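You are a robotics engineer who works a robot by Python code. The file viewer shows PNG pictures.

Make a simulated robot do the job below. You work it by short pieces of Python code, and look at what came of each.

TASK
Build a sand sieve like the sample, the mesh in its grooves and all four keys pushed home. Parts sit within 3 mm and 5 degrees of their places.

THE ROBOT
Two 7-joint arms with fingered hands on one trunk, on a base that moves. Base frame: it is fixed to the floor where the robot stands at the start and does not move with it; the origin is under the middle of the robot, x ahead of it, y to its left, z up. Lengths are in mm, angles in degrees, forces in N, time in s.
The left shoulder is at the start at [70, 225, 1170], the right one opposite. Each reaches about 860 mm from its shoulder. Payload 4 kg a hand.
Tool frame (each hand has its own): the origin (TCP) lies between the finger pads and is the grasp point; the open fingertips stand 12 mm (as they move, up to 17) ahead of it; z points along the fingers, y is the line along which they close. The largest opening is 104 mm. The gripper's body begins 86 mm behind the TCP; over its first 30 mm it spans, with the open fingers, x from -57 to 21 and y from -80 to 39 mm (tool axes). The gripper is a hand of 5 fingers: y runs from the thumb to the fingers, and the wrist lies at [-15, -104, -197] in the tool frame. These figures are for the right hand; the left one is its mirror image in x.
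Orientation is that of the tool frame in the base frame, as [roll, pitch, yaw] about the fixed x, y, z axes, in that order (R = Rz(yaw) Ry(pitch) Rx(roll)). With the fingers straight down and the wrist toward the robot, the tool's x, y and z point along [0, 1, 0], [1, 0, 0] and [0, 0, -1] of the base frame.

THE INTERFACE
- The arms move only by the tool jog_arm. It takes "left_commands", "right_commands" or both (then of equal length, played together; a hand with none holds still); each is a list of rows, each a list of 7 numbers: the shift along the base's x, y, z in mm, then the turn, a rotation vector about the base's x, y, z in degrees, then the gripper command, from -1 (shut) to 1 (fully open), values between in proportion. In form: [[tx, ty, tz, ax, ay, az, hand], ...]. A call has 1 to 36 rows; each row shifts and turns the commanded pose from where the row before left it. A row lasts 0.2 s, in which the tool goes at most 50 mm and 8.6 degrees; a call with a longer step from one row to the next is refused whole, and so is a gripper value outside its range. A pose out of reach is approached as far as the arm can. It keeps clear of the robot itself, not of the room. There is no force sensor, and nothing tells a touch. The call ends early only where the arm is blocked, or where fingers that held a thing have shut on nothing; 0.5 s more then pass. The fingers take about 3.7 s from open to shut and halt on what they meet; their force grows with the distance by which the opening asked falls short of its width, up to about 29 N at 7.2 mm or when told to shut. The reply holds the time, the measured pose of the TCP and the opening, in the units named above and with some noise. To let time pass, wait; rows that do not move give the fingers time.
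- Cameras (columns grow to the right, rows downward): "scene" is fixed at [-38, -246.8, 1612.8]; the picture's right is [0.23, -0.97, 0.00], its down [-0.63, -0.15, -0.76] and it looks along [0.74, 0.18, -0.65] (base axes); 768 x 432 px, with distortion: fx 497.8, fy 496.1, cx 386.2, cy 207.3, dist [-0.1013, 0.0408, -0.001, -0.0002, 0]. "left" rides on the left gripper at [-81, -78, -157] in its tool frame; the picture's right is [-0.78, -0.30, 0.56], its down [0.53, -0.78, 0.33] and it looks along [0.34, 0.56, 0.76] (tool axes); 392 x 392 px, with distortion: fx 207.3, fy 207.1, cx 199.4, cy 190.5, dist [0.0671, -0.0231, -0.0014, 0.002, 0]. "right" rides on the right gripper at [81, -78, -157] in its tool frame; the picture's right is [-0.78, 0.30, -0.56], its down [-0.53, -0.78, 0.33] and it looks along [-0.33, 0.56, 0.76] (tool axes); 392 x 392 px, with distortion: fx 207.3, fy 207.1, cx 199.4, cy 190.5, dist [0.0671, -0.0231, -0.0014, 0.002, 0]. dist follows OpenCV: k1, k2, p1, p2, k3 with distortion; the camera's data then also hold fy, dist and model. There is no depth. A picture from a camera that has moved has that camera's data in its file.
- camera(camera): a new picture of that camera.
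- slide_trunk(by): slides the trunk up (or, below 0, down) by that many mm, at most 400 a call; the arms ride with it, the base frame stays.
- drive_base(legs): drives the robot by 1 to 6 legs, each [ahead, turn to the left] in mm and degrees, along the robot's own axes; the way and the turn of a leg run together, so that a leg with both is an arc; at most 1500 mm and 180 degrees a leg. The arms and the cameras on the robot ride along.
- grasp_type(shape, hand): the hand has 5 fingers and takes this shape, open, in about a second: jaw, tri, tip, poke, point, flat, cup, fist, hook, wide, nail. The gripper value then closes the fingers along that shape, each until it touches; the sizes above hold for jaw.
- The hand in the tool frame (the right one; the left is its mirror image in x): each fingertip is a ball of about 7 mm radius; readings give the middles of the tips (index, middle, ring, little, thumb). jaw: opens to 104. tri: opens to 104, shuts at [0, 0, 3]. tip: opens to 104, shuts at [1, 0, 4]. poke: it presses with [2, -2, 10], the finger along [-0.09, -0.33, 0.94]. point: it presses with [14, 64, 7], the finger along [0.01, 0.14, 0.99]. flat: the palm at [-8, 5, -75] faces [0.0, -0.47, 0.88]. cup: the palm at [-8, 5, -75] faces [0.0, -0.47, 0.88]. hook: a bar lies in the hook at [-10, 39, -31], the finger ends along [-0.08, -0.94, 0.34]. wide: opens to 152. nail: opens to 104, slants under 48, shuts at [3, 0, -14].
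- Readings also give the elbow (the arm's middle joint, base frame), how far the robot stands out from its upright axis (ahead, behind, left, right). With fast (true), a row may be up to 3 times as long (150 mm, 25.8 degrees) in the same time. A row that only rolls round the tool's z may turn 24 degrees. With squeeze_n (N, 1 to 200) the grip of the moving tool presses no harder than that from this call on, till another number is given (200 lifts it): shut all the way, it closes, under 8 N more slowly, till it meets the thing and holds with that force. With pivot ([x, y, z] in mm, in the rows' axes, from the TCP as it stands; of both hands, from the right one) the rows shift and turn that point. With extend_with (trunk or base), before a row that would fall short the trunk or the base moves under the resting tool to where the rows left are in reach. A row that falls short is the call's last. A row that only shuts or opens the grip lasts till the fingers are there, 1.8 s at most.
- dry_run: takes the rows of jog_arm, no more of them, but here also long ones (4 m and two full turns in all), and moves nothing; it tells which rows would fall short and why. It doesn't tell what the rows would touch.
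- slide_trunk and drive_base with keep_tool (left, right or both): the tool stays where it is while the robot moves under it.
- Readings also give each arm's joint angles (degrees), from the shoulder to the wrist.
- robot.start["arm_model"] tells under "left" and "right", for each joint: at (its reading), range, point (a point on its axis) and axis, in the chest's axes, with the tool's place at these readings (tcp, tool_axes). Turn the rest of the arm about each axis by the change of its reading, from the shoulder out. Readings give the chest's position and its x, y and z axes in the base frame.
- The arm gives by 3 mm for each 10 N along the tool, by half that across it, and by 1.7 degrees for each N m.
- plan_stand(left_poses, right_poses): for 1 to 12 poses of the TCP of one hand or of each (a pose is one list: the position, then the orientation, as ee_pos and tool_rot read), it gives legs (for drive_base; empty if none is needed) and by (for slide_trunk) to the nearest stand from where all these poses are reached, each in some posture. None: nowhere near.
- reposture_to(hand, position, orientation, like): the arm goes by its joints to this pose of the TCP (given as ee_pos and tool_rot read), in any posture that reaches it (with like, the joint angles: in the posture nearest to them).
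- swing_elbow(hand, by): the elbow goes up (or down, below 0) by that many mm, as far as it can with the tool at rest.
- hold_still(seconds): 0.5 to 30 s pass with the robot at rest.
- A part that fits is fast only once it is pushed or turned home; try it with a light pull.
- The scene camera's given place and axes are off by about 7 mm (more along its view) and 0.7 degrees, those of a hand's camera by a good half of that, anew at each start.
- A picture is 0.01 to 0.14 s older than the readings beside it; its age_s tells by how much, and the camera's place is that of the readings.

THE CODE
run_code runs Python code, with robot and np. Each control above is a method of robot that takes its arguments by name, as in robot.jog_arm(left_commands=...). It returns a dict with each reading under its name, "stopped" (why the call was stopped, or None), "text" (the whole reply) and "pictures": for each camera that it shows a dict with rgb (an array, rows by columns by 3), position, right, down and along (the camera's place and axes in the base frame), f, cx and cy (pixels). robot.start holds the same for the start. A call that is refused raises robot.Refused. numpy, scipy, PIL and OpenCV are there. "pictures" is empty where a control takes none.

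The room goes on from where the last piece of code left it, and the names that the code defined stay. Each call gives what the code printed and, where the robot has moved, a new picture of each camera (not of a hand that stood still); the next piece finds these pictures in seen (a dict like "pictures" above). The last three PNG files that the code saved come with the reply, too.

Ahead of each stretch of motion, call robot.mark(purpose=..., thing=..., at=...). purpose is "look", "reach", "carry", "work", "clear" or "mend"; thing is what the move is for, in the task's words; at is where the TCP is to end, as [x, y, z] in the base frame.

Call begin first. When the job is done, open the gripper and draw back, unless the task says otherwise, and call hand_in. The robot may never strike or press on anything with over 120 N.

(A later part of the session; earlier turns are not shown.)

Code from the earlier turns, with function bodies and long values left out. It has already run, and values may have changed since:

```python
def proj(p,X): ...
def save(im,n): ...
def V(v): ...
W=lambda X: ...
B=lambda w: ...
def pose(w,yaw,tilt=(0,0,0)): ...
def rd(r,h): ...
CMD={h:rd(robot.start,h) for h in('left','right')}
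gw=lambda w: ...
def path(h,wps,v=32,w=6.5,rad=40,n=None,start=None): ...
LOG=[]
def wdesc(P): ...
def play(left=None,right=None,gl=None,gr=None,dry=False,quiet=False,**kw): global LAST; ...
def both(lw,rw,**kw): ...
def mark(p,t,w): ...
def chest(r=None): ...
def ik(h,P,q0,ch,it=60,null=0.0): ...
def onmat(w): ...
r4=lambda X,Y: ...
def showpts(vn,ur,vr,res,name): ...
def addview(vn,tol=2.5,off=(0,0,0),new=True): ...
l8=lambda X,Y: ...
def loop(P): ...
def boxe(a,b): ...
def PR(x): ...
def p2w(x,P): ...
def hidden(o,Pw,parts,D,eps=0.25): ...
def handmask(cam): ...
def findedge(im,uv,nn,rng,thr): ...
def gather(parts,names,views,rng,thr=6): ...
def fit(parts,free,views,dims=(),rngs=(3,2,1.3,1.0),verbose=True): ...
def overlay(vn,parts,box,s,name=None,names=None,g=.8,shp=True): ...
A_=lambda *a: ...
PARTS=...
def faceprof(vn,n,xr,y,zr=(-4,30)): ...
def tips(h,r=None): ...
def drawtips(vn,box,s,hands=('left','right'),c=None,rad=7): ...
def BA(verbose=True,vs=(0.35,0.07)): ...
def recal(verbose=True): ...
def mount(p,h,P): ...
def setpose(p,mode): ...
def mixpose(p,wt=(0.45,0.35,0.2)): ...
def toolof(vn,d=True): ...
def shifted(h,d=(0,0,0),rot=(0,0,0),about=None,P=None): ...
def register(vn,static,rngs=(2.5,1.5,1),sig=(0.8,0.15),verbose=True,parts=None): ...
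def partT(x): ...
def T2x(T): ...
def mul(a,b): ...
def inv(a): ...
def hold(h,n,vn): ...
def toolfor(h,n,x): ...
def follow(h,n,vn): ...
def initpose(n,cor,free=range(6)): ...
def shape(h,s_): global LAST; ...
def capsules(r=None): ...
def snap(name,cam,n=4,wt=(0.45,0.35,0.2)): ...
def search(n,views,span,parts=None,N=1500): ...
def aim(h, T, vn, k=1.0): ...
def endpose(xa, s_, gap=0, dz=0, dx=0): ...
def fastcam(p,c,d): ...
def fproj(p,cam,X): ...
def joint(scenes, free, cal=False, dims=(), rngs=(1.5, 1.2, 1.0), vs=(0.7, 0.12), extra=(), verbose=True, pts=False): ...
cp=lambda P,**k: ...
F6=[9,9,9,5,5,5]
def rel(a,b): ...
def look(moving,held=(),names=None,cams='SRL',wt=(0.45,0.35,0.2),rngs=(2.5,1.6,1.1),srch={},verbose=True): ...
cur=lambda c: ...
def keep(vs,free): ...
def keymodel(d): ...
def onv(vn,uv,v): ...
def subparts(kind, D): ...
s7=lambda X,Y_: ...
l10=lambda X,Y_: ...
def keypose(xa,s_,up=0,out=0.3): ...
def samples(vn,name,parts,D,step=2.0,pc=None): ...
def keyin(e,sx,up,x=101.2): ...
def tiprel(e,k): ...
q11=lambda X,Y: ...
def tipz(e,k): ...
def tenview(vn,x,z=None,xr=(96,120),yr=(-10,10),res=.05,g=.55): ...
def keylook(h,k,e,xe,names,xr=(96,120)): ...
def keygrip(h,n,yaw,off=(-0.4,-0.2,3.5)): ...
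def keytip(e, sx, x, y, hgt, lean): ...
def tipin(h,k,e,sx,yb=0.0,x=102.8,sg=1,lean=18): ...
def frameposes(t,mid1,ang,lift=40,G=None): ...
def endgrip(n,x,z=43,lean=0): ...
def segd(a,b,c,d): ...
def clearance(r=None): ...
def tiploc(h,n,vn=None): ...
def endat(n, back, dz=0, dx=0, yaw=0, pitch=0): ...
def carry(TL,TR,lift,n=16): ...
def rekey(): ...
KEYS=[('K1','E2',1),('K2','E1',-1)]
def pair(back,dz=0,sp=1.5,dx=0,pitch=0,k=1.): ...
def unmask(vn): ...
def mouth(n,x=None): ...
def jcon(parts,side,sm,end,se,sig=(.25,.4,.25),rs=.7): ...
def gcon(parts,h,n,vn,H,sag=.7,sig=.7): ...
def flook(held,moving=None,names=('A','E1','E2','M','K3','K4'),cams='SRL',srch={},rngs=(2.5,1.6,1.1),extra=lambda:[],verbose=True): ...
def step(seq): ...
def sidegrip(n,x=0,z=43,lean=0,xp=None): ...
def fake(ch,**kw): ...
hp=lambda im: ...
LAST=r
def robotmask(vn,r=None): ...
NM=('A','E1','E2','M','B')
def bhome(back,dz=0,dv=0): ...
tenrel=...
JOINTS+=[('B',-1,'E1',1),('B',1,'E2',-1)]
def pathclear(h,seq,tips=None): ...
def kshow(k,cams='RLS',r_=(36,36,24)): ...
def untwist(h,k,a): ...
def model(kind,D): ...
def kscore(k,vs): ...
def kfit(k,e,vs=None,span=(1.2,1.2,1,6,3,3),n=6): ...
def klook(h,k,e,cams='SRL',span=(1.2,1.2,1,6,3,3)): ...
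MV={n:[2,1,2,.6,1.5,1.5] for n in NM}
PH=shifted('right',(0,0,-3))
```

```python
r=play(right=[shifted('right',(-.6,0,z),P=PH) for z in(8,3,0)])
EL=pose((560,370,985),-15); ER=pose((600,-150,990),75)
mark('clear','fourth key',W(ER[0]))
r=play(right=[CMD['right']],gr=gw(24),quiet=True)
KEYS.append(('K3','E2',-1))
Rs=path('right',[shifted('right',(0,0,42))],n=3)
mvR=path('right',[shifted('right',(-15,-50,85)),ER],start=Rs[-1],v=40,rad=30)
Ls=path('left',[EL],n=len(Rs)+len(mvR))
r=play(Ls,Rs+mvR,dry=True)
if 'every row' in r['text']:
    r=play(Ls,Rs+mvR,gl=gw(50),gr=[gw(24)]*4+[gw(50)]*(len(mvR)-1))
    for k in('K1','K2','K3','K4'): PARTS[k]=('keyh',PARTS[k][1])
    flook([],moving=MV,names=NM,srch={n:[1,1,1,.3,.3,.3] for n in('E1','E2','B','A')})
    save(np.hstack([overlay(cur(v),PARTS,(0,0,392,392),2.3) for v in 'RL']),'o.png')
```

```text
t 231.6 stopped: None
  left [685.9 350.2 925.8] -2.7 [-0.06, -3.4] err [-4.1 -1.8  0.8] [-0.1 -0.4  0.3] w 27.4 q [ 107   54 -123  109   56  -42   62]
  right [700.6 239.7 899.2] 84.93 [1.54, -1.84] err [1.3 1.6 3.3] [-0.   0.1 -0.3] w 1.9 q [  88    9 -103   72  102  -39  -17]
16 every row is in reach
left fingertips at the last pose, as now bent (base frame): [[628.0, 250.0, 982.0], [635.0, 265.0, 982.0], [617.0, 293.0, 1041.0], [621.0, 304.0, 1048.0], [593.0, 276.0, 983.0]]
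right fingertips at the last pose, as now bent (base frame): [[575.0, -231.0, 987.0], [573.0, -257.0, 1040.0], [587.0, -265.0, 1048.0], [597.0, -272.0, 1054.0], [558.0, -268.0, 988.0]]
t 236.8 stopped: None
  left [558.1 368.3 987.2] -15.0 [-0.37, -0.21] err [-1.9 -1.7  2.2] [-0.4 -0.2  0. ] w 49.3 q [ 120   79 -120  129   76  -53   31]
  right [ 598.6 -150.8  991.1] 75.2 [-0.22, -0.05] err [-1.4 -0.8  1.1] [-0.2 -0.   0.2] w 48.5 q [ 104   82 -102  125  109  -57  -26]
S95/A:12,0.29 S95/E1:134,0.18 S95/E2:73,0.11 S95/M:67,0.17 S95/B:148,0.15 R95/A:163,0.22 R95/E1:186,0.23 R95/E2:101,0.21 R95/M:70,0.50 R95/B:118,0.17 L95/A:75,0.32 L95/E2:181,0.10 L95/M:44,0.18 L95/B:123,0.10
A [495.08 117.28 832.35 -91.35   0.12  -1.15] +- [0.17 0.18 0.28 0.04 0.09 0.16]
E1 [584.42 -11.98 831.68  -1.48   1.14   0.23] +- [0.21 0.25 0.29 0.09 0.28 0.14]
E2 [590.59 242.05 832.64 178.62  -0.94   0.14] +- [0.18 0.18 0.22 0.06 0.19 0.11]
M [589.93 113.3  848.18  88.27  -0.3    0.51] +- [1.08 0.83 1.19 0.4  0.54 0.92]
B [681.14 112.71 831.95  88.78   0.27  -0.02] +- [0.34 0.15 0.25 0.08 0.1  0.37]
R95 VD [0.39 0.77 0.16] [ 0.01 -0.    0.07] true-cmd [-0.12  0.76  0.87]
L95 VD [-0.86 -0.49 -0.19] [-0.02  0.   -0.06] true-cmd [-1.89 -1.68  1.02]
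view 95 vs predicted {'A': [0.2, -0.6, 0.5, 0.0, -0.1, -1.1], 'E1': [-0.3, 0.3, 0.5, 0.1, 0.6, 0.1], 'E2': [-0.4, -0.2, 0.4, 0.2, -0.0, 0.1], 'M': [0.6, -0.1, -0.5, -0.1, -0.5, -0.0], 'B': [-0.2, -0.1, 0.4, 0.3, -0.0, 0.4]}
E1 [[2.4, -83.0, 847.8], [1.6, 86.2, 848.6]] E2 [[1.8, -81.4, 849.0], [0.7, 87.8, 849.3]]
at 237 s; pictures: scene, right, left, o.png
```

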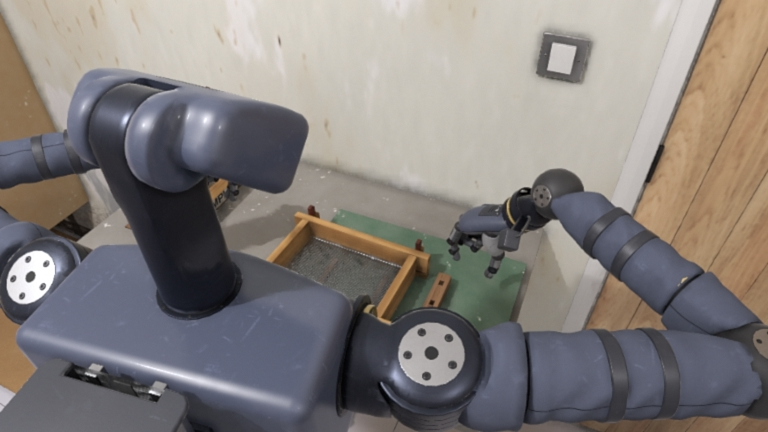

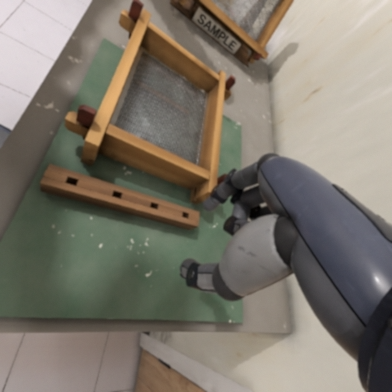

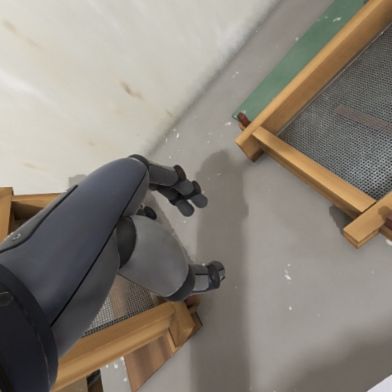

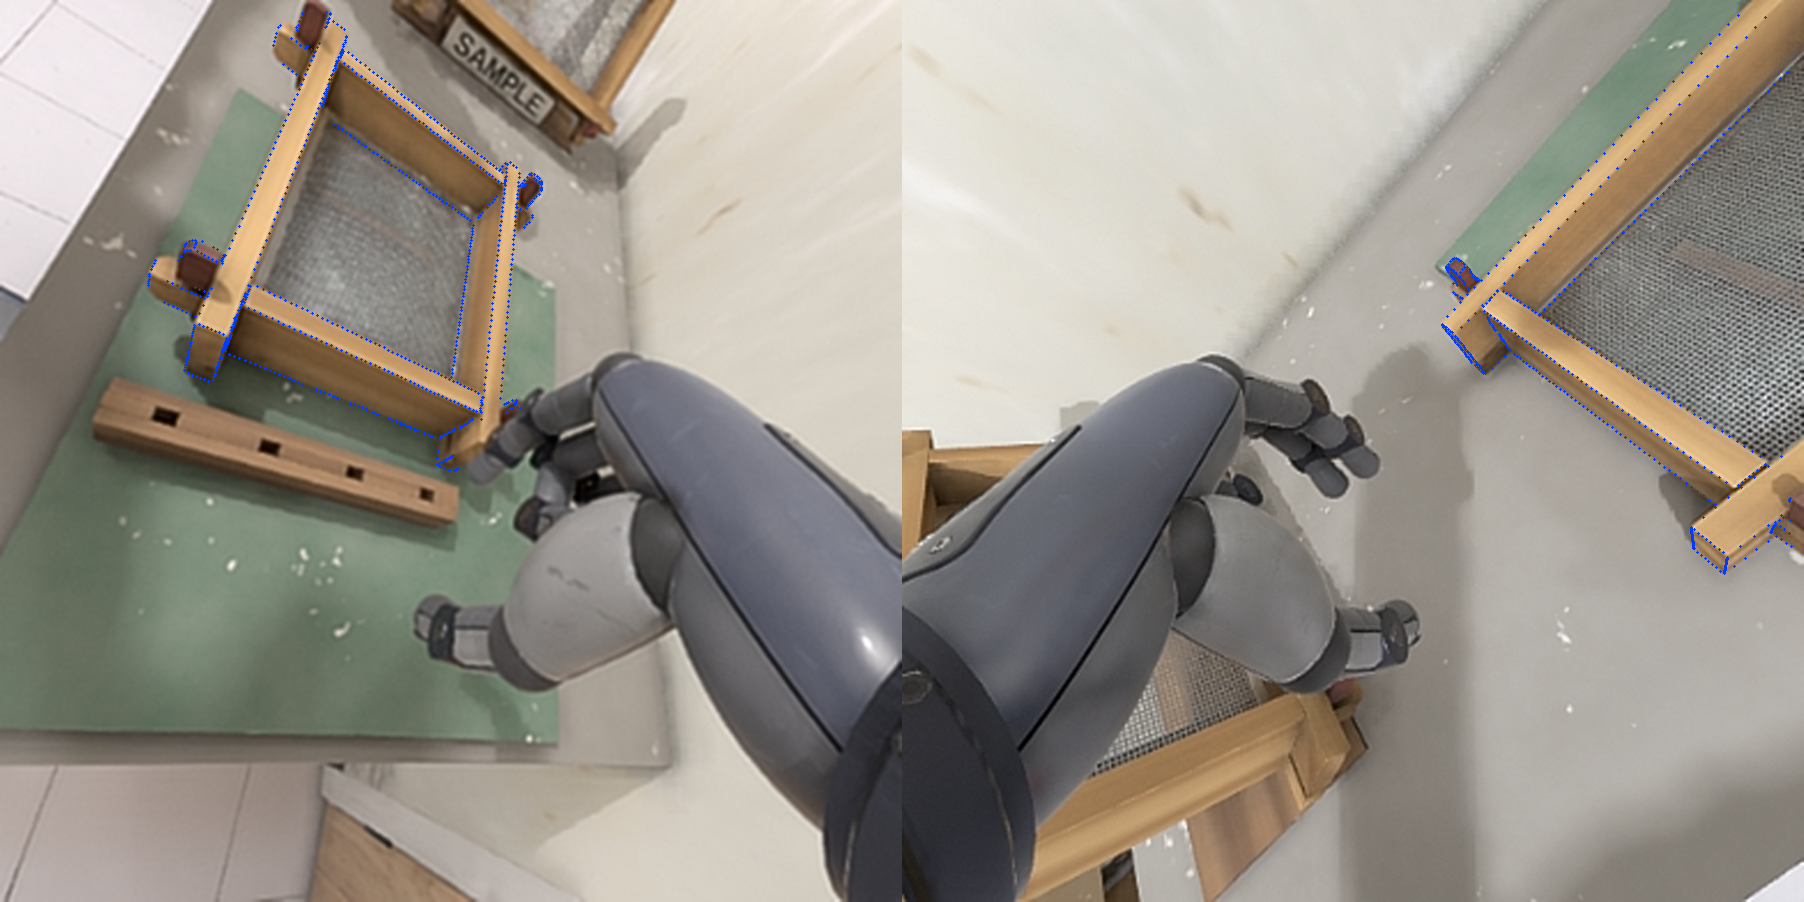

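```python
def final(vs,keys=True):
    joint({v:(PARTS,['A','E1','E2','B']) for v in vs},[(PARTS[n][1],F6) for n in('A','E1','E2','B')],rngs=(2,1.5,1.1),extra=[jcon(PARTS,*j,sig=(.4,.6,.4),rs=2) for j in JOINTS]); rekey()
    cen=lambda n:np.ravel(p2w(PARTS[n][1],A_(0,0,30)))
    for a in('A','B','E1','E2'):
        print(a,{b:(np.round((cen(b)-cen(a))@PR(PARTS[a][1]),1).tolist(),np.round(rel(a,b)[3:],1).tolist()) for b in('A','B','E1','E2') if b!=a})
    if keys:
        for k,e,sx in KEYS:
            PARTS[k]=('key',PARTS[k][1]); search(k,vs,[.5,.4,1.5,2,1.5,1.5]); joint({v:(PARTS,['A','E1','E2','B',k]) for v in vs},[(PARTS[k][1],[.7,.5,3,3,2,2])],rngs=(1.6,1.1),verbose=False); print(k,rel(e,k))
vs=[cur(c) for c in 'SRL']; final(vs)
save(np.hstack([overlay(cur('R'),PARTS,(50,0,250,215),4.5,names=[]),overlay(cur('L'),PARTS,(222,40,392,255),4.5,names=[])]),'o.png')
overlay(cur('S'),PARTS,(260,190,460,340),6,'o2.png')
```

```text
S95/A:12,0.32 S95/E1:134,0.10 S95/E2:74,0.09 S95/B:148,0.11 R95/A:166,0.23 R95/E1:185,0.19 R95/E2:99,0.22 R95/B:119,0.18 L95/A:75,0.34 L95/E2:182,0.08 L95/B:122,0.10
A [495.01 117.29 832.25 -91.37   0.16  -1.1 ] +- [0.17 0.2  0.3  0.04 0.1  0.16]
E1 [584.23 -11.57 831.79  -1.57   1.71   0.  ] +- [0.23 0.29 0.33 0.11 0.33 0.17]
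E2 [590.56 241.89 832.69 178.63  -1.14   0.2 ] +- [0.19 0.2  0.23 0.06 0.21 0.11]
B [681.1  112.58 832.2   88.78   0.2   -0.01] +- [0.37 0.17 0.29 0.09 0.11 0.39]
R95 VD [0.47 0.57 0.23] [0.02 0.01 0.07] true-cmd [-0.08  0.6   0.92]
L95 VD [-0.84 -0.39 -0.11] [-0.05  0.   -0.04] true-cmd [-1.89 -1.64  1.06]
A {'B': ([0.3, 186.7, -3.6], [-179.9, -1.1, 0.0]), 'E1': ([127.5, 92.8, -1.8], [89.8, -1.1, 1.5]), 'E2': ([-127.5, 93.2, -1.7], [-90.0, -1.3, -1.3])}
B {'A': ([0.8, 186.7, 0.1], [179.9, -1.1, 0.0]), 'E1': ([-127.0, 94.2, 0.0], [-90.3, 0.0, -1.5]), 'E2': ([128.1, 93.2, 0.0], [89.9, 0.2, 1.3])}
E1 {'A': ([-93.3, 127.1, -3.4], [-89.8, -1.5, -1.1]), 'B': ([93.4, 127.5, -3.3], [90.3, -1.5, -0.1]), 'E2': ([-0.5, 254.9, -6.7], [-179.8, -2.9, 0.1])}
E2 {'A': ([93.2, 127.5, -3.3], [90.0, -1.3, 1.3]), 'B': ([-93.5, 127.8, -2.8], [-89.9, -1.3, 0.2]), 'E1': ([0.3, 255.0, -6.0], [179.8, -2.9, 0.1])}
K1 [102.4  -0.5  48.    2.    6.3  -0.1]
K2 [-101.9   -0.4   50.5 -179.5    2.9    3.2]
K4 [100.5  -0.7  54.6   0.    3.3 -11.6]
K3 [-102.8   -2.    47.6  169.5    1.5    2.5]
at 237 s; pictures: o.png, o2.png
```

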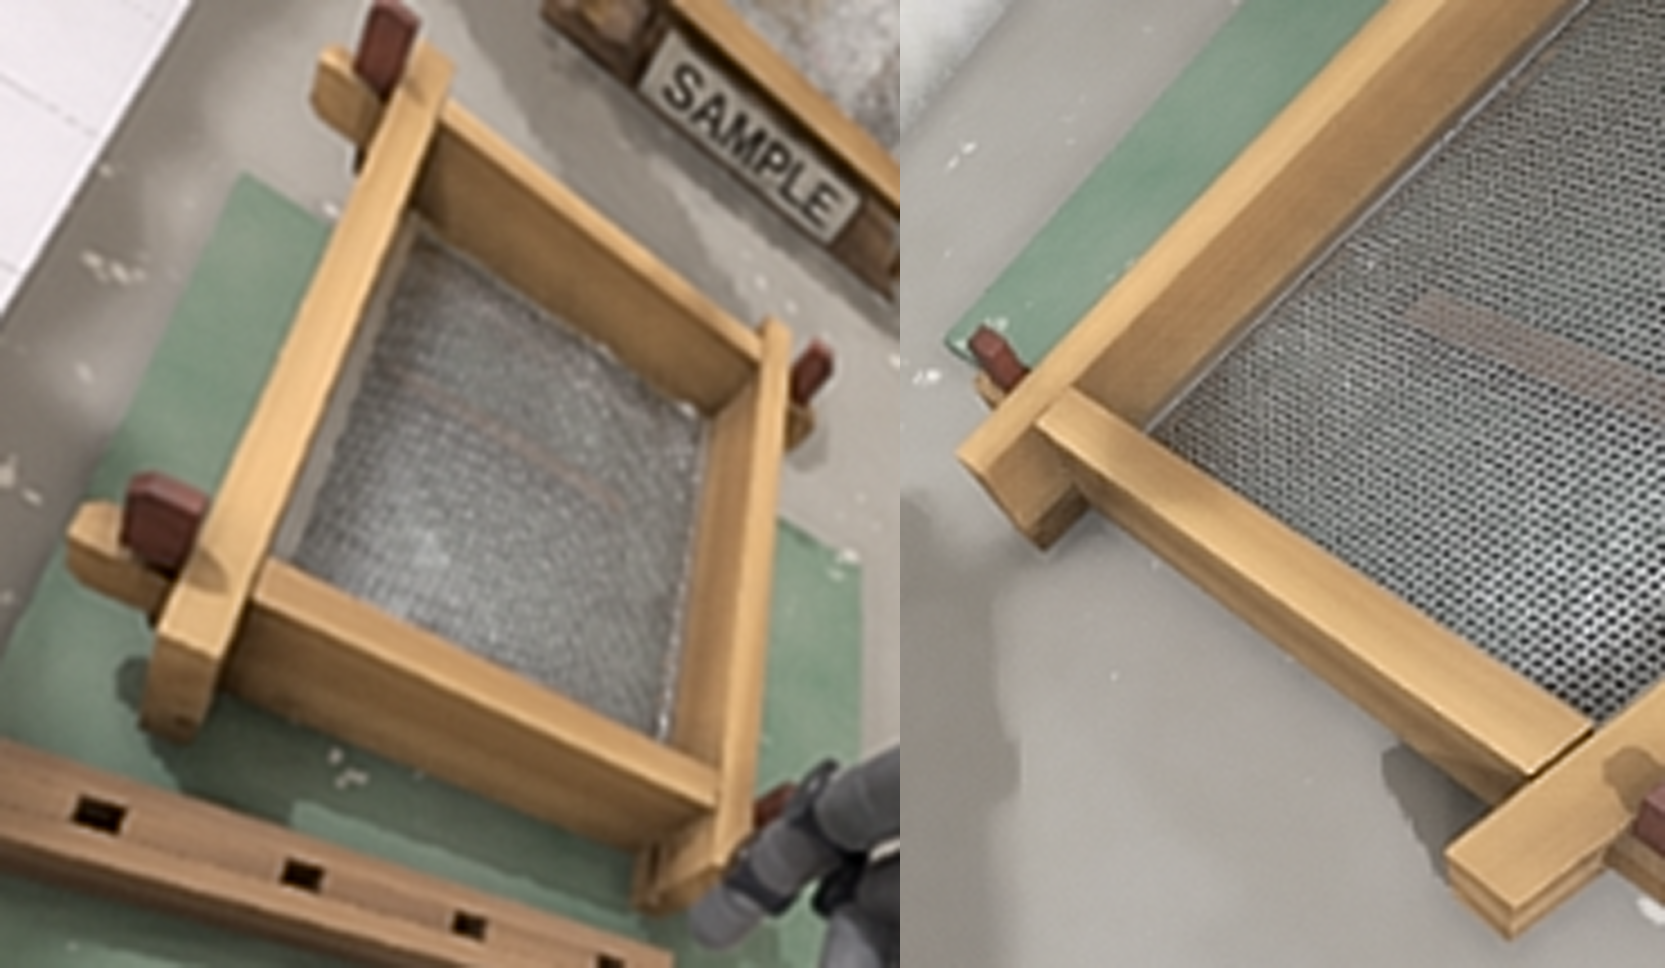

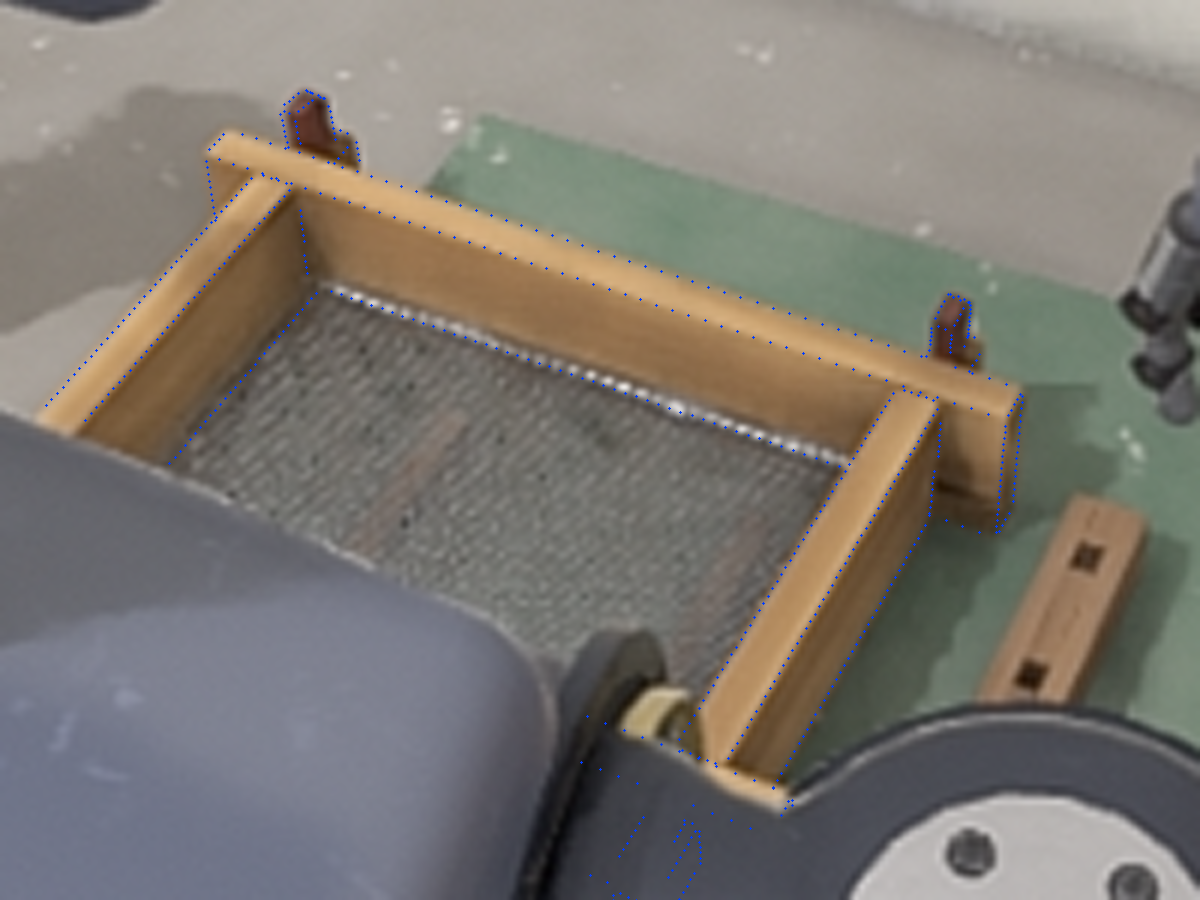

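```python
rekey(); PARTS['M'][1][:]=(588,115,851,88.6,0,0)
def midgrip(h,n,z=44):
    e=PARTS[n][1]; return pose(np.ravel(p2w(e,A_(0,0,z))),(e[3]+90)%180-90+(90 if h=='right' else -90))
GL=midgrip('left','E2'); GRr=midgrip('right','E1'); print(wdesc(GL),wdesc(GRr))
DS=A_(170,-21,0)
up=lambda P,z,d=(0,0,0):shifted('left',A_(0,0,z)+d,P=P)
r=play([up(GL,40),GL,up(GL,28),up(GL,28,DS),up(GL,-2,DS),up(GL,60,DS)],[up(GRr,40),GRr,up(GRr,28),up(GRr,28,DS),up(GRr,-2,DS),up(GRr,60,DS)],dry=True)
q=LAST['left_joint angles']
for P in(up(GL,40),GL,up(GL,-2,DS)):
    q,e,Pj=ik('left',P,q,chest(),80,.2); print(np.round(q),round(e,1),W(Pj[3]),W(Pj[5]))
if 'every row' in r['text']:
    mark('reach','sieve',W(GRr[0]))
    shape('right','tri')
    r=play(**both([up(GL,70,(0,15,0)),up(GL,36,(1.5,1.5,0))],[up(GRr,70,(0,-15,0)),up(GRr,36)],v=30,w=8,rad=20),gl=gw(30),gr=gw(30),squeeze_n=15)
    MV={n:[.7,.7,.5,.3,.4,.4] for n in NM}
    flook([],moving=MV,names=('A','E1','E2','B')); print(tiploc('left','E2'),tiploc('right','E1'),W(r['left_elbow']))
```

```text
(array([590.7, 242.8, 876.7]), np.float64(-91.37), [-0.0, -0.0]) (array([584.2, -12.9, 875.8]), np.float64(88.43), [0.0, 0.0])
6 every row is in reach
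left fingertips at the last pose, as now bent (base frame): [[770.0, 57.0, 934.0], [787.0, 54.0, 934.0], [811.0, 89.0, 992.0], [823.0, 88.0, 999.0], [792.0, 119.0, 934.0]]
right fingertips at the last pose, as now bent (base frame): [[745.0, -130.0, 933.0], [746.0, -167.0, 984.0], [761.0, -173.0, 992.0], [773.0, -176.0, 999.0], [732.0, -194.0, 934.0]]
[ 68.  49. -71. 102. 106. -72. -54.] 0.0 [ 359.6  531.3 1089.5] [ 608.2  346.8 1113.9]
[ 60.  47. -66. 100. 101. -72. -57.] 0.0 [ 353.4  523.7 1057.6] [ 608.2  346.8 1073.9]
[ 71.  17. -63.  47.  99. -83. -78.] 0.0 [ 474.6  391.4 1071.9] [ 778.2  325.8 1071.9]
96.3 [[7.3, 56.8, 3.2], [-11.0, 54.1, 4.3], [-24.8, -7.1, -55.5], [-37.1, -8.7, -61.9], [-0.7, -59.0, 1.9]]
t 240.9 stopped: None
  left [589.7 242.4 914.4] -91.8 [-0.29, 0.31] err [-2.5 -1.8  1.7] [-0.3  0.3 -0.4] w 29.7 q [  97   49 -110  102  126  -54  -65]
  right [584.4 -12.2 912.9] 88.2 [-0.0, 0.0] err [0.2 0.7 1.1] [-0.   0.  -0.2] w 29.1 q [  96   56 -109  123   96  -40  -17]
S96/A:2,0.57 S96/E1:86,0.12 S96/E2:45,0.15 S96/B:65,0.11 R96/A:212,0.26 R96/E1:156,0.19 R96/E2:114,0.19 R96/B:44,0.24 L96/A:210,0.26 L96/E1:111,0.15 L96/E2:147,0.24 L96/B:48,0.11
A [494.58 117.28 832.39 -91.39   0.09  -1.11] +- [0.15 0.11 0.17 0.03 0.07 0.16]
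E1 [584.22 -11.75 832.09  -1.46   1.59   0.08] +- [0.14 0.17 0.2  0.06 0.18 0.08]
E2 [590.59 242.13 832.72 178.65  -0.83  -0.04] +- [0.12 0.18 0.17 0.06 0.19 0.09]
M [588.  115.  851.   88.6   0.    0. ] +- [0.7 0.7 0.5 0.3 0.4 0.4]
B [680.75 112.78 832.42  88.65   0.22  -0.1 ] +- [0.29 0.16 0.2  0.08 0.09 0.3 ]
R96 VD [0.31 0.62 0.3 ] [-0.04 -0.06 -0.13] true-cmd [0.67 0.6  0.95]
L96 VD [ 0.52 -0.95  0.54] [ 0.11  0.03 -0.14] true-cmd [-1.   -1.94  0.97]
view 96 vs predicted {'A': [-0.4, -0.0, 0.1, -0.0, -0.1, -0.0], 'E1': [-0.0, -0.2, 0.3, 0.1, -0.1, 0.1], 'E2': [0.0, 0.2, 0.0, 0.0, 0.3, -0.2], 'M': [0.0, 0.0, 0.0, 0.0, 0.0, 0.0], 'B': [-0.3, 0.2, 0.2, -0.1, 0.0, -0.1]}
E1 [[0.4, -83.9, 848.4], [0.6, 85.2, 848.8]] E2 [[-0.3, -84.1, 849.3], [-0.4, 85.1, 849.1]]
[[  7.8  22.8  76.1]
 [ -9.9  22.9  77.3]
 [ -0.3 -21.8  78.6]] [[ -7.9  23.7  76.5]
 [ 10.4  22.8  75.5]
 [  1.6 -21.7  77.7]] [ 372.9  533.1 1190.5]
at 241 s; pictures: scene, right, left
```

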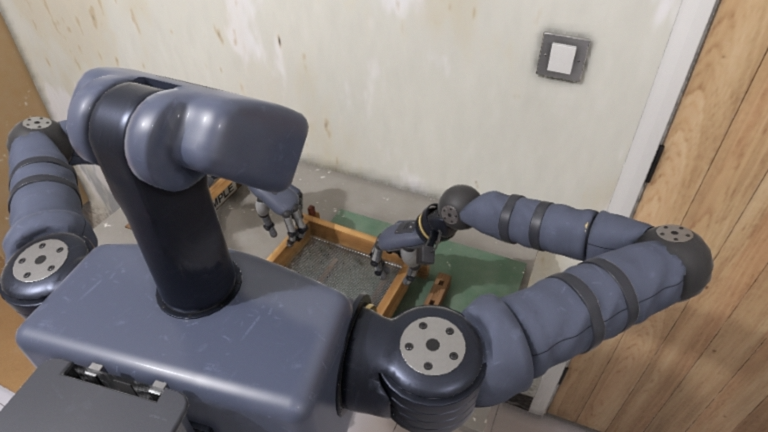

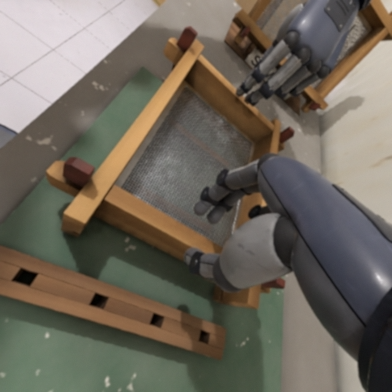

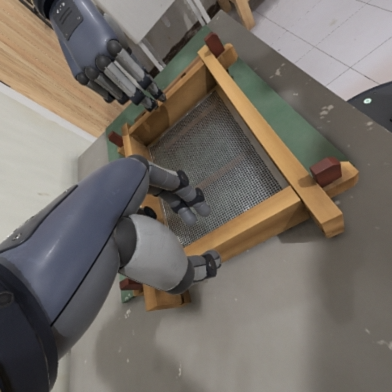

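```python
GL=midgrip('left','E2',46); GRr=midgrip('right','E1',46)
r=play(**both([aim('left',GL,cur('L'))],[aim('right',GRr,cur('R'))],v=14),quiet=True)
r=play([CMD['left']],[CMD['right']],gl=-1,gr=-1,squeeze_n=15)
MV={n:[1.5,1.5,1,.6,1,1] for n in('A','E1','E2','B')}; N4=('A','E1','E2','B')
flook([],moving=MV,names=N4,verbose=False); a,b=tiploc('left','E2'),tiploc('right','E1'); print(a,b)
HS=[('left','E2'),('right','E1'),('right','A'),('right','B'),('right','M')]
for h,n in HS: hold(h,n,cur(h[0].upper()))
_unmask=unmask; unmask=lambda v:None
DS=A_(175,-24,0)
if 8<r['left_width']<15 and 8<r['right_width']<15:
    mark('carry','sieve',W(up(CMD['right'],-2,DS)[0]))
    mv=both(*[[up(CMD[h],32),up(CMD[h],32,DS),up(CMD[h],4,DS)] for h in('left','right')],v=20,rad=9)
    r=play(**mv,dry=True)
    if 'every row' in r['text']:
        r=play(**mv)
        MV={n:[2,2,2,1,1.5,1.5] for n in N4}
        flook(HS,moving=MV,names=N4,srch={n:[1,1,1,.4,.5,.5] for n in N4},verbose=False); final([cur(c) for c in 'SRL'],False)
        save(np.hstack([overlay(cur(v),PARTS,(0,0,392,392),2.3) for v in 'RL']),'o.png')
```

```text
t 243.7 stopped: None
  left [590.5 242.  879. ] -91.1 [-0.11, -0.3] err [-1.  -2.7  1.3] [-0.1 -0.1 -0.1] w 10.8 q [  93   48 -112  101  124  -50  -67]
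  right [585.6 -12.6 878.5] 88.7 [0.0, -0.0] err [2.  1.  1.4] [-0.1 -0.  -0.1] w 11.0 q [  92   55 -111  121   92  -37  -18]
view 97 vs predicted {'A': [-0.4, 0.2, 0.0, 0.0, -0.1, 0.6], 'E1': [0.2, -0.6, 0.3, -0.1, -1.6, -0.0], 'E2': [-0.0, 0.5, -0.3, -0.1, 0.5, 0.1], 'B': [-0.2, -0.1, -0.1, 0.0, -0.1, 0.6]}
E1 [[0.2, -84.2, 848.8], [0.5, 85.0, 849.0]] E2 [[-0.1, -84.1, 848.9], [0.1, 85.1, 849.0]]
[[  9.2  12.6  42. ]
 [ -8.5  12.6  43. ]
 [ -0.5 -12.8  43.4]] [[ -9.3  12.2  41.3]
 [  8.3  12.9  41.8]
 [  0.9 -13.   43.4]]
14 every row is in reach
left fingertips at the last pose, as now bent (base frame): [[781.0, 75.0, 879.0], [797.0, 71.0, 880.0], [817.0, 87.0, 943.0], [828.0, 86.0, 949.0], [794.0, 98.0, 879.0]]
right fingertips at the last pose, as now bent (base frame): [[736.0, -152.0, 879.0], [753.0, -155.0, 878.0], [766.0, -177.0, 942.0], [777.0, -179.0, 948.0], [740.0, -178.0, 879.0]]
t 247.6 stopped: None
  left [766.3 217.5 883.4] -91.1 [-0.11, -0.3] err [-0.3 -3.2  1.7] [-0.1 -0.1 -0.1] w 10.0 q [  86   18 -103   47  136  -69  -84]
  right [760.1 -37.4 881.6] 88.7 [0.1, -0.0] err [1.4 0.2 0.5] [ 0.  -0.1 -0.1] w 10.2 q [  86   44 -100   80  120  -52  -56]
view 98 vs predicted {'A': [0.8, 1.0, -0.3, -0.3, 0.2, 0.7], 'E1': [-0.1, 0.8, -0.7, 0.0, 0.2, -0.0], 'E2': [0.2, -0.2, -0.0, -0.2, 0.2, 0.1], 'B': [1.7, 0.7, -0.2, -0.3, 0.2, -1.0]}
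E1 [[0.9, -84.0, 851.3], [1.2, 85.1, 851.8]] E2 [[0.5, -85.9, 852.9], [1.2, 83.3, 853.3]]
S98/A:185,0.13 S98/E1:87,0.18 S98/E2:64,0.12 S98/B:69,0.17 R98/A:230,0.26 R98/E1:144,0.21 R98/E2:103,0.17 R98/B:82,0.12 L98/A:227,0.14 L98/E1:111,0.13 L98/E2:144,0.28 L98/B:98,0.16
A [669.22  93.5  835.77 -91.63   0.3    0.26] +- [0.19 0.12 0.22 0.04 0.07 0.12]
E1 [758.41 -36.39 835.14  -1.39   0.28   0.11] +- [0.23 0.19 0.27 0.07 0.19 0.09]
E2 [766.59 218.45 836.6  178.41  -0.29   0.14] +- [0.18 0.22 0.22 0.08 0.22 0.09]
B [856.66  88.63 835.44  88.44   0.39  -0.38] +- [0.49 0.17 0.27 0.09 0.09 0.51]
R98 VD [0.93 0.54 0.23] [-0.07 -0.06  0.06] true-cmd [1.77 1.05 0.5 ]
L98 VD [ 0.06 -1.16  0.37] [0.11 0.02 0.04] true-cmd [-0.15 -2.65  0.99]
A {'B': ([-0.4, 187.2, 0.5], [-179.9, 0.6, 0.1]), 'E1': ([127.3, 92.8, 0.4], [90.2, 0.2, -0.0]), 'E2': ([-128.0, 93.7, 0.6], [-90.0, 0.1, -0.6])}
B {'A': ([-0.2, 187.2, 1.5], [179.9, 0.6, 0.1]), 'E1': ([-127.6, 94.6, 1.2], [-89.8, 0.5, 0.1]), 'E2': ([127.7, 93.3, 0.9], [90.0, 0.5, 0.7])}
E1 {'A': ([-92.2, 127.7, -0.2], [-90.2, 0.0, 0.2]), 'B': ([94.9, 127.3, -0.1], [89.8, 0.1, -0.5]), 'E2': ([2.0, 255.3, 0.2], [179.8, -0.6, 0.0])}
E2 {'A': ([93.8, 127.9, -1.7], [90.0, -0.6, -0.1]), 'B': ([-93.4, 127.6, -1.6], [-90.0, -0.7, 0.5]), 'E1': ([1.1, 255.3, -2.8], [-179.8, -0.6, 0.0])}
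at 248 s; pictures: scene, right, left, o.png
```

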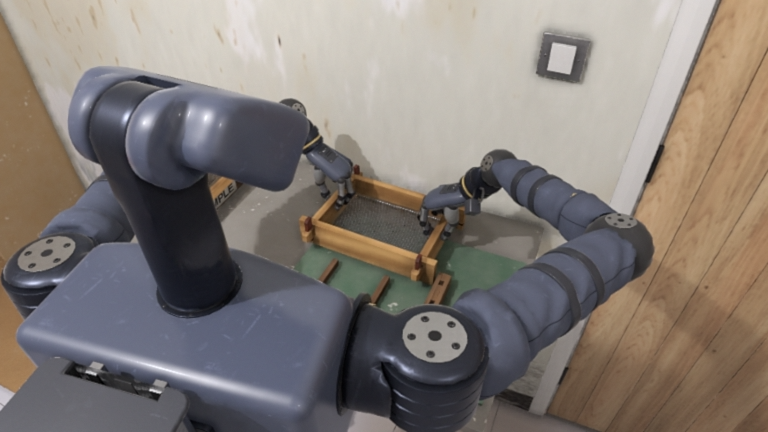

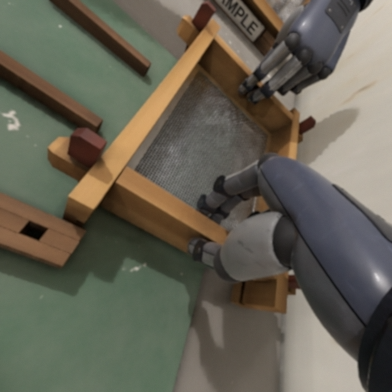

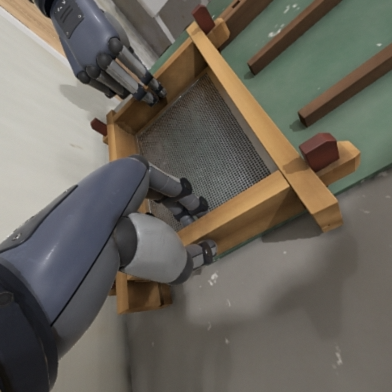

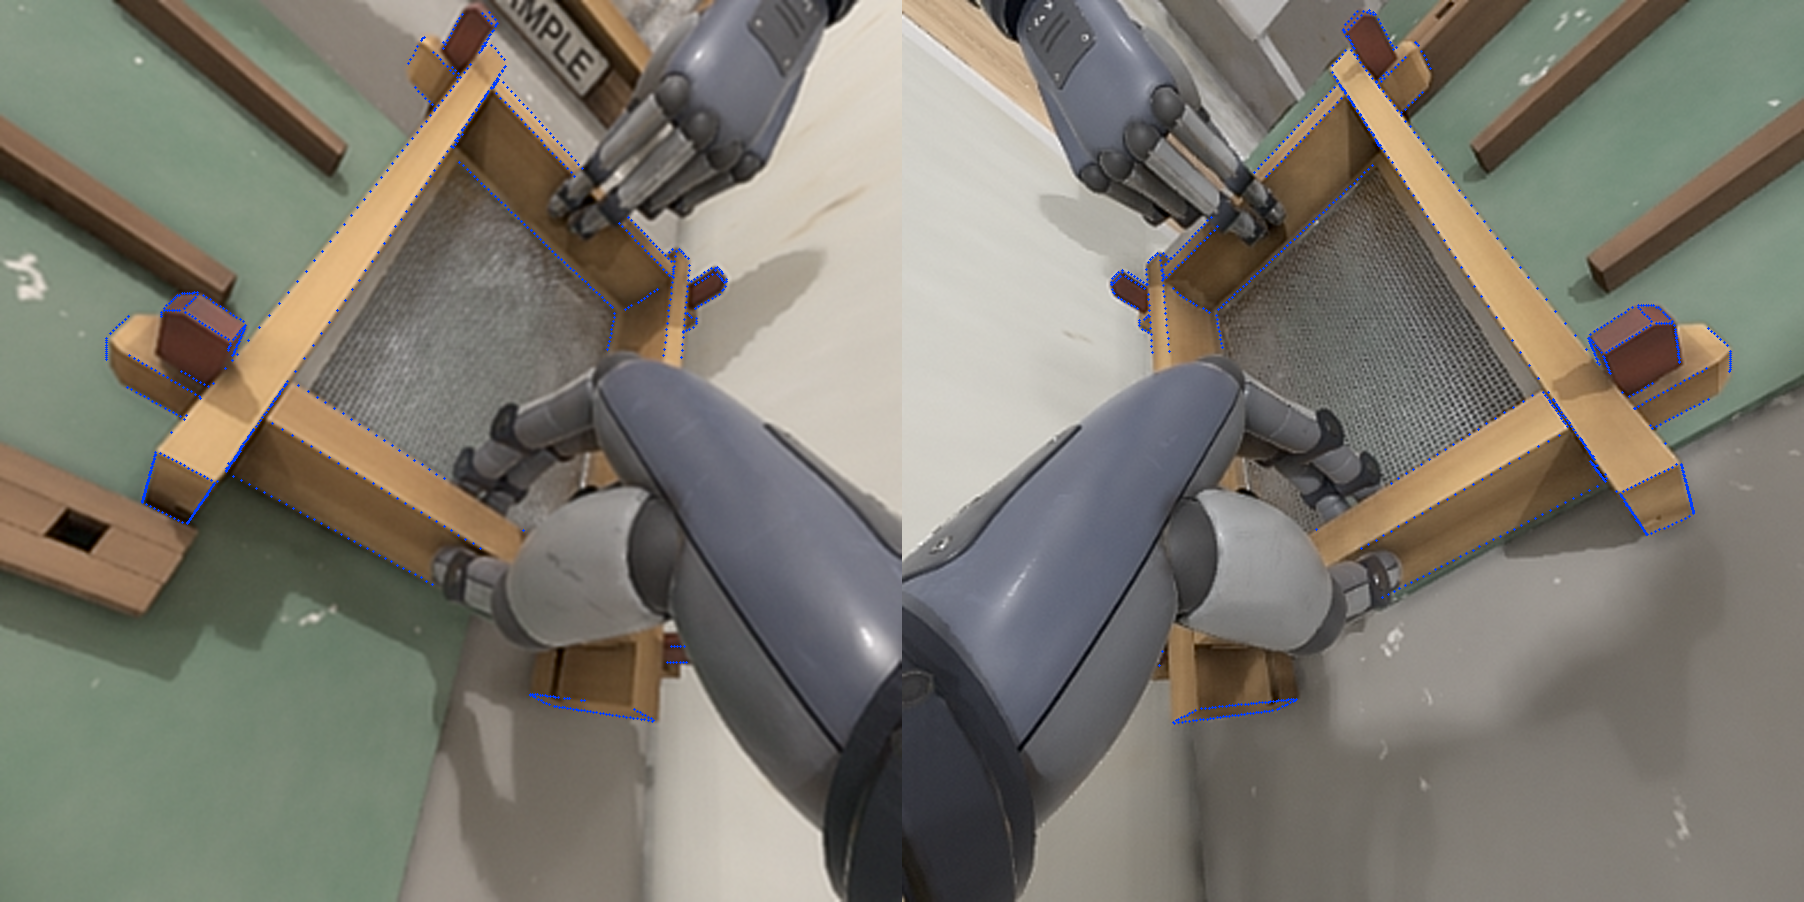

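```python
r=play(**both([shifted('left',(0,0,-7.4))],[shifted('right',(0,0,-6))],v=3.5),quiet=True)
mark('clear','sieve',W(shifted('right',(-90,-70,110))[0]))
r=play([CMD['left']],[CMD['right']],gl=gw(34),gr=gw(34),quiet=True)
r=play(**both([shifted('left',(0,0,55)),shifted('left',(-70,55,105))],[shifted('right',(0,0,55)),shifted('right',(-70,-55,105))],v=24,rad=25))
flook([],moving={n:[2,2,9,1,1.5,1.5] for n in N4},names=N4,srch={n:[1,1,4,.3,.3,.3] for n in N4},verbose=False) if [PARTS[n][1].__setitem__(2,830.3) for n in N4] else None
vs=[cur(c) for c in 'SRL']; final(vs,False)
save(np.hstack([overlay(cur(v),PARTS,(0,0,392,392),2.3,names=[]) for v in 'RL']),'o.png')
```

```text
t 253.5 stopped: None
  left [695.3 273.3 981. ] -91.1 [-0.01, -0.3] err [-1.2 -2.4  1.7] [-0.  -0.1 -0.1] w 32.7 q [  99   37 -104   73  135  -71  -75]
  right [690.  -91.  982.3] 88.7 [0.1, 0.1] err [1.3 1.6 2.2] [ 0.   0.  -0.1] w 32.7 q [ 98  60 -98 101 119 -59 -46]
view 99 vs predicted {'A': [-0.7, 0.2, -0.3, -0.3, -0.2, 0.2], 'E1': [-0.8, -0.6, -0.3, -0.4, -0.1, -0.2], 'E2': [-0.5, 0.0, -0.0, -0.3, 0.2, -0.1], 'B': [-1.7, -0.9, -0.2, -0.3, -0.4, 0.3]}
E1 [[-0.1, -82.9, 846.6], [1.1, 86.3, 846.4]] E2 [[0.0, -85.4, 846.8], [1.5, 83.8, 846.8]]
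S99/A:190,0.13 S99/E1:112,0.10 S99/E2:102,0.11 S99/B:134,0.17 R99/A:190,0.22 R99/E1:138,0.15 R99/E2:94,0.18 R99/B:13,0.09 L99/A:200,0.11 L99/E1:93,0.10 L99/E2:129,0.13 L99/B:13,0.23
A [668.49  93.62 829.93 -91.9    0.06   0.48] +- [0.22 0.16 0.23 0.05 0.09 0.24]
E1 [757.53 -37.09 830.03  -1.75   0.14  -0.07] +- [0.21 0.25 0.29 0.07 0.29 0.13]
E2 [766.12 218.36 830.27 178.12  -0.28   0.02] +- [0.18 0.34 0.22 0.09 0.35 0.11]
B [854.82  87.68 830.06  88.17   0.02   0.1 ] +- [0.71 0.23 0.32 0.12 0.12 0.76]
R99 VD [0.18 0.58 0.92] [-0.09 -0.1  -0.05] true-cmd [1.28 1.03 1.84]
L99 VD [ 0.22 -0.75  0.78] [-0.02 -0.05 -0.09] true-cmd [-0.03 -2.36  1.77]
A {'B': ([-0.3, 186.2, 1.7], [-179.9, 0.4, -0.0]), 'E1': ([127.7, 93.0, 1.0], [90.2, 0.5, 0.1]), 'E2': ([-128.1, 93.2, 1.0], [-90.0, 0.5, -0.3])}
B {'A': ([-0.0, 186.2, -0.5], [179.9, 0.4, -0.0]), 'E1': ([-127.9, 93.3, -0.2], [-89.9, -0.2, -0.1]), 'E2': ([127.9, 92.9, 0.0], [90.0, -0.1, 0.3])}
E1 {'A': ([-92.7, 128.0, -0.3], [-90.2, -0.1, 0.5]), 'B': ([93.5, 127.7, -0.4], [89.9, -0.1, 0.2]), 'E2': ([0.8, 255.8, -0.4], [179.9, -0.4, 0.1])}
E2 {'A': ([93.2, 128.1, -1.0], [90.0, -0.3, -0.5]), 'B': ([-93.0, 127.9, -0.8], [-90.0, -0.3, -0.1]), 'E1': ([0.2, 255.8, -1.5], [-179.9, -0.4, 0.1])}
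at 254 s; pictures: scene, right, left, o.png
```

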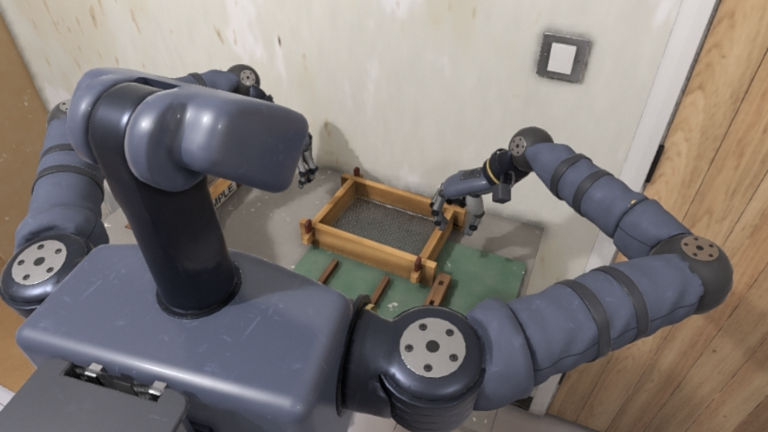

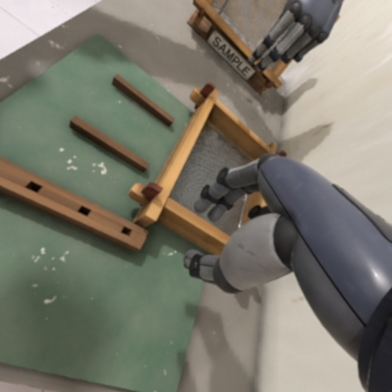

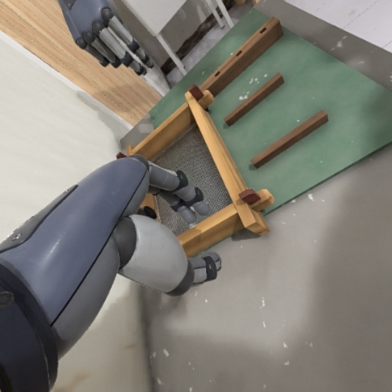

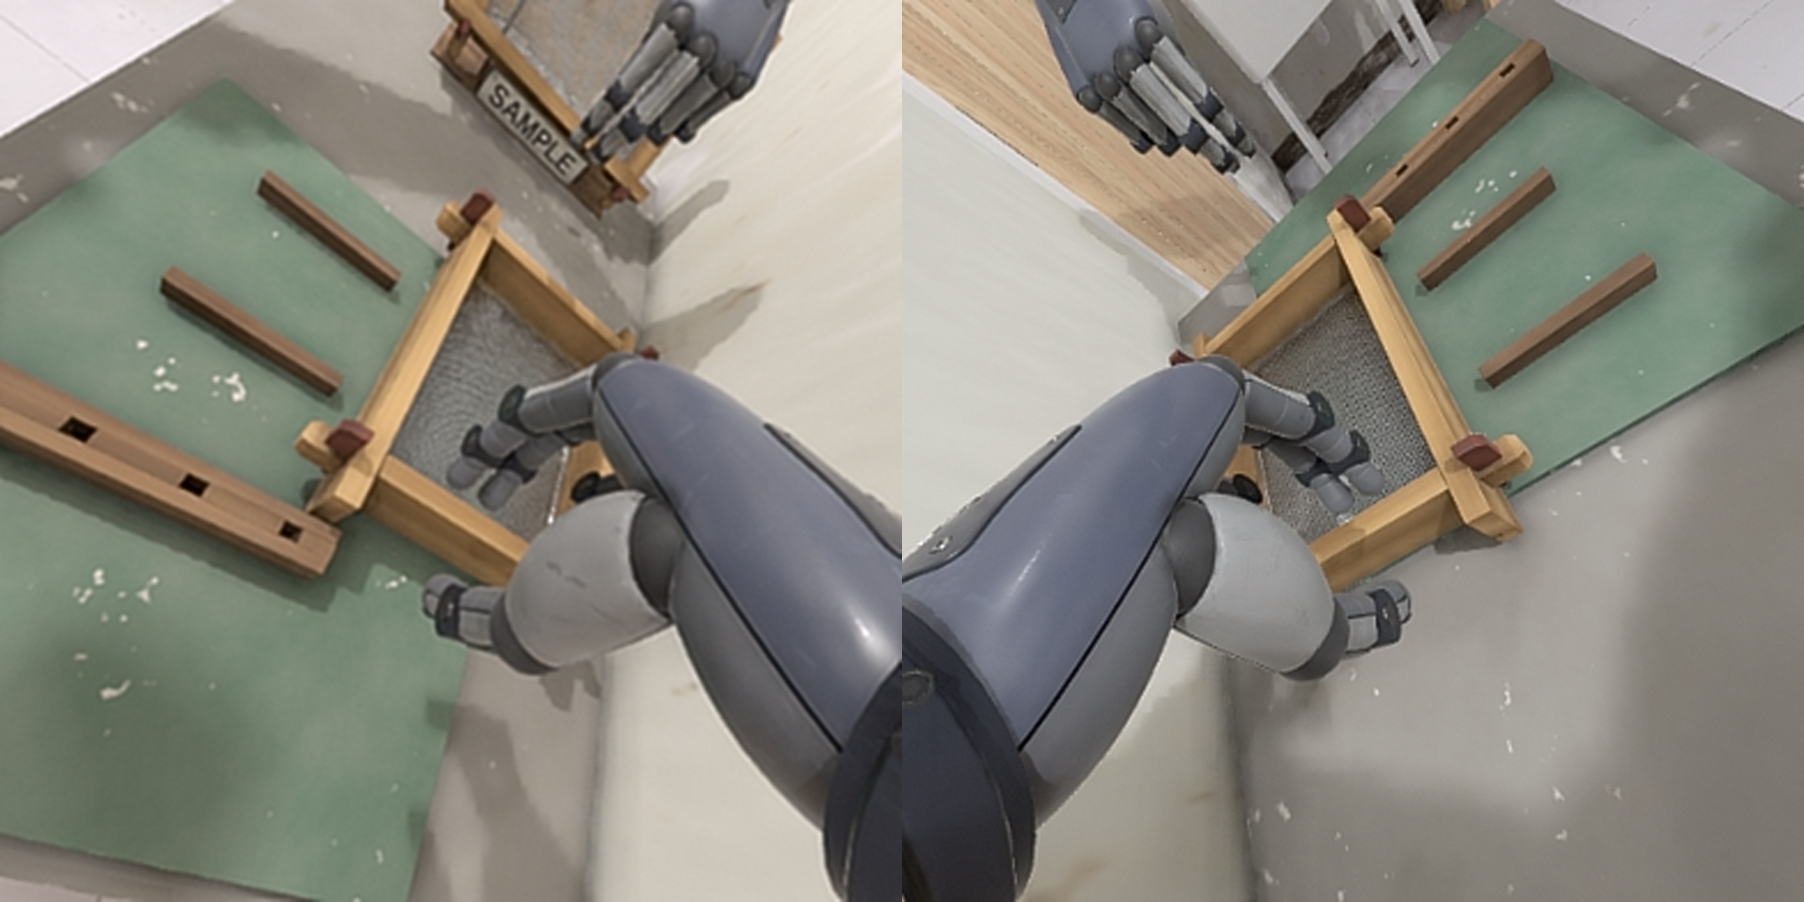

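```python
P99={n:(k,x.copy()) for n,(k,x) in PARTS.items()}
def keycheck(vs):
    rekey()
    for k,e,sx in KEYS:
        PARTS[k]=('key',PARTS[k][1]); PARTS[k][1][:]=keyin(e,sx,0,101.6); x0=PARTS[k][1].copy()
        prof=[]
        for dz in np.arange(-4,8.1,1): PARTS[k][1][:]=x0+A_(0,0,dz,0,0,0); prof.append((round(kscore(k,vs)),dz))
        PARTS[k][1][:]=x0+A_(0,0,max(prof)[1],0,0,0)
        joint({v:(PARTS,['A','E1','E2','B',k]) for v in vs},[(PARTS[k][1],[.4,.3,3,1,.7,.7])],rngs=(1.6,1.1),verbose=False); print(vs[0],k,'best dz',max(prof),'rel',rel(e,k))
keycheck(['S99','R99','L99'])
overlay('S99',PARTS,(285,150,485,300),7,'o2.png',names=[])
for n,x in(('A',(669.22,93.5,835.77,-91.63,.3,.26)),('E1',(758.41,-36.39,835.14,-1.39,.28,.11)),('E2',(766.59,218.45,836.6,178.41,-.29,.14)),('B',(856.66,88.63,835.44,88.44,.39,-.38))): PARTS[n][1][:]=x
v8=['S98','R98','L98']; keycheck(v8)
PARTS['M'][1][:]=(762.5,91,853,88.45,.3,.1); joint({v:(PARTS,['A','E1','E2','B','M']) for v in v8},[(PARTS['M'][1],[3,3,2,1,.3,.3])],rngs=(2,1.5,1.1),verbose=False); print('mesh in A',rel('A','M'))
a=[]
for v,k in(('R98','K1'),('R98','K3'),('L98','K2'),('L98','K4')):
    u_,v_=np.round(proj(V(v),B(p2w(PARTS[k][1],(8,0,5))))[0]).astype(int); v_=max(v_,25); a.append(overlay(v,PARTS,(u_-22,v_-25,u_+22,v_+25),10,names=[]))
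save(np.hstack(a),'o.png')
for n in P99: PARTS[n][1][:]=P99[n][1]
```

```text
S99 K1 best dz (37, np.float64(-2.0)) rel [101.4  -0.1  48.1  -0.3   0.3  -0.3]
S99 K2 best dz (42, np.float64(-1.0)) rel [-101.4   -0.2   48.6 -179.8    0.1   -0.3]
S99 K4 best dz (6, np.float64(-1.0)) rel [101.9   0.2  48.5   0.1  -0.3   0.4]
S99 K3 best dz (18, np.float64(-2.0)) rel [-101.7    0.    47.7 -179.8   -0.    -0.1]
S98 K1 best dz (59, np.float64(-1.0)) rel [101.6  -0.   48.6  -0.9   0.   -0. ]
S98 K2 best dz (20, np.float64(-2.0)) rel [-101.    -0.    48.4  180.     0.5    0.2]
S98 K4 best dz (5, np.float64(1.0)) rel [102.2  -0.2  50.7   0.3   0.4   0.5]
S98 K3 best dz (15, np.float64(-1.0)) rel [-101.5    0.2   48.5 -179.8   -0.3    0.1]
mesh in A [  -2.    92.6   17.  -179.1    0.1    0.1]
at 254 s; pictures: o2.png, o.png
```

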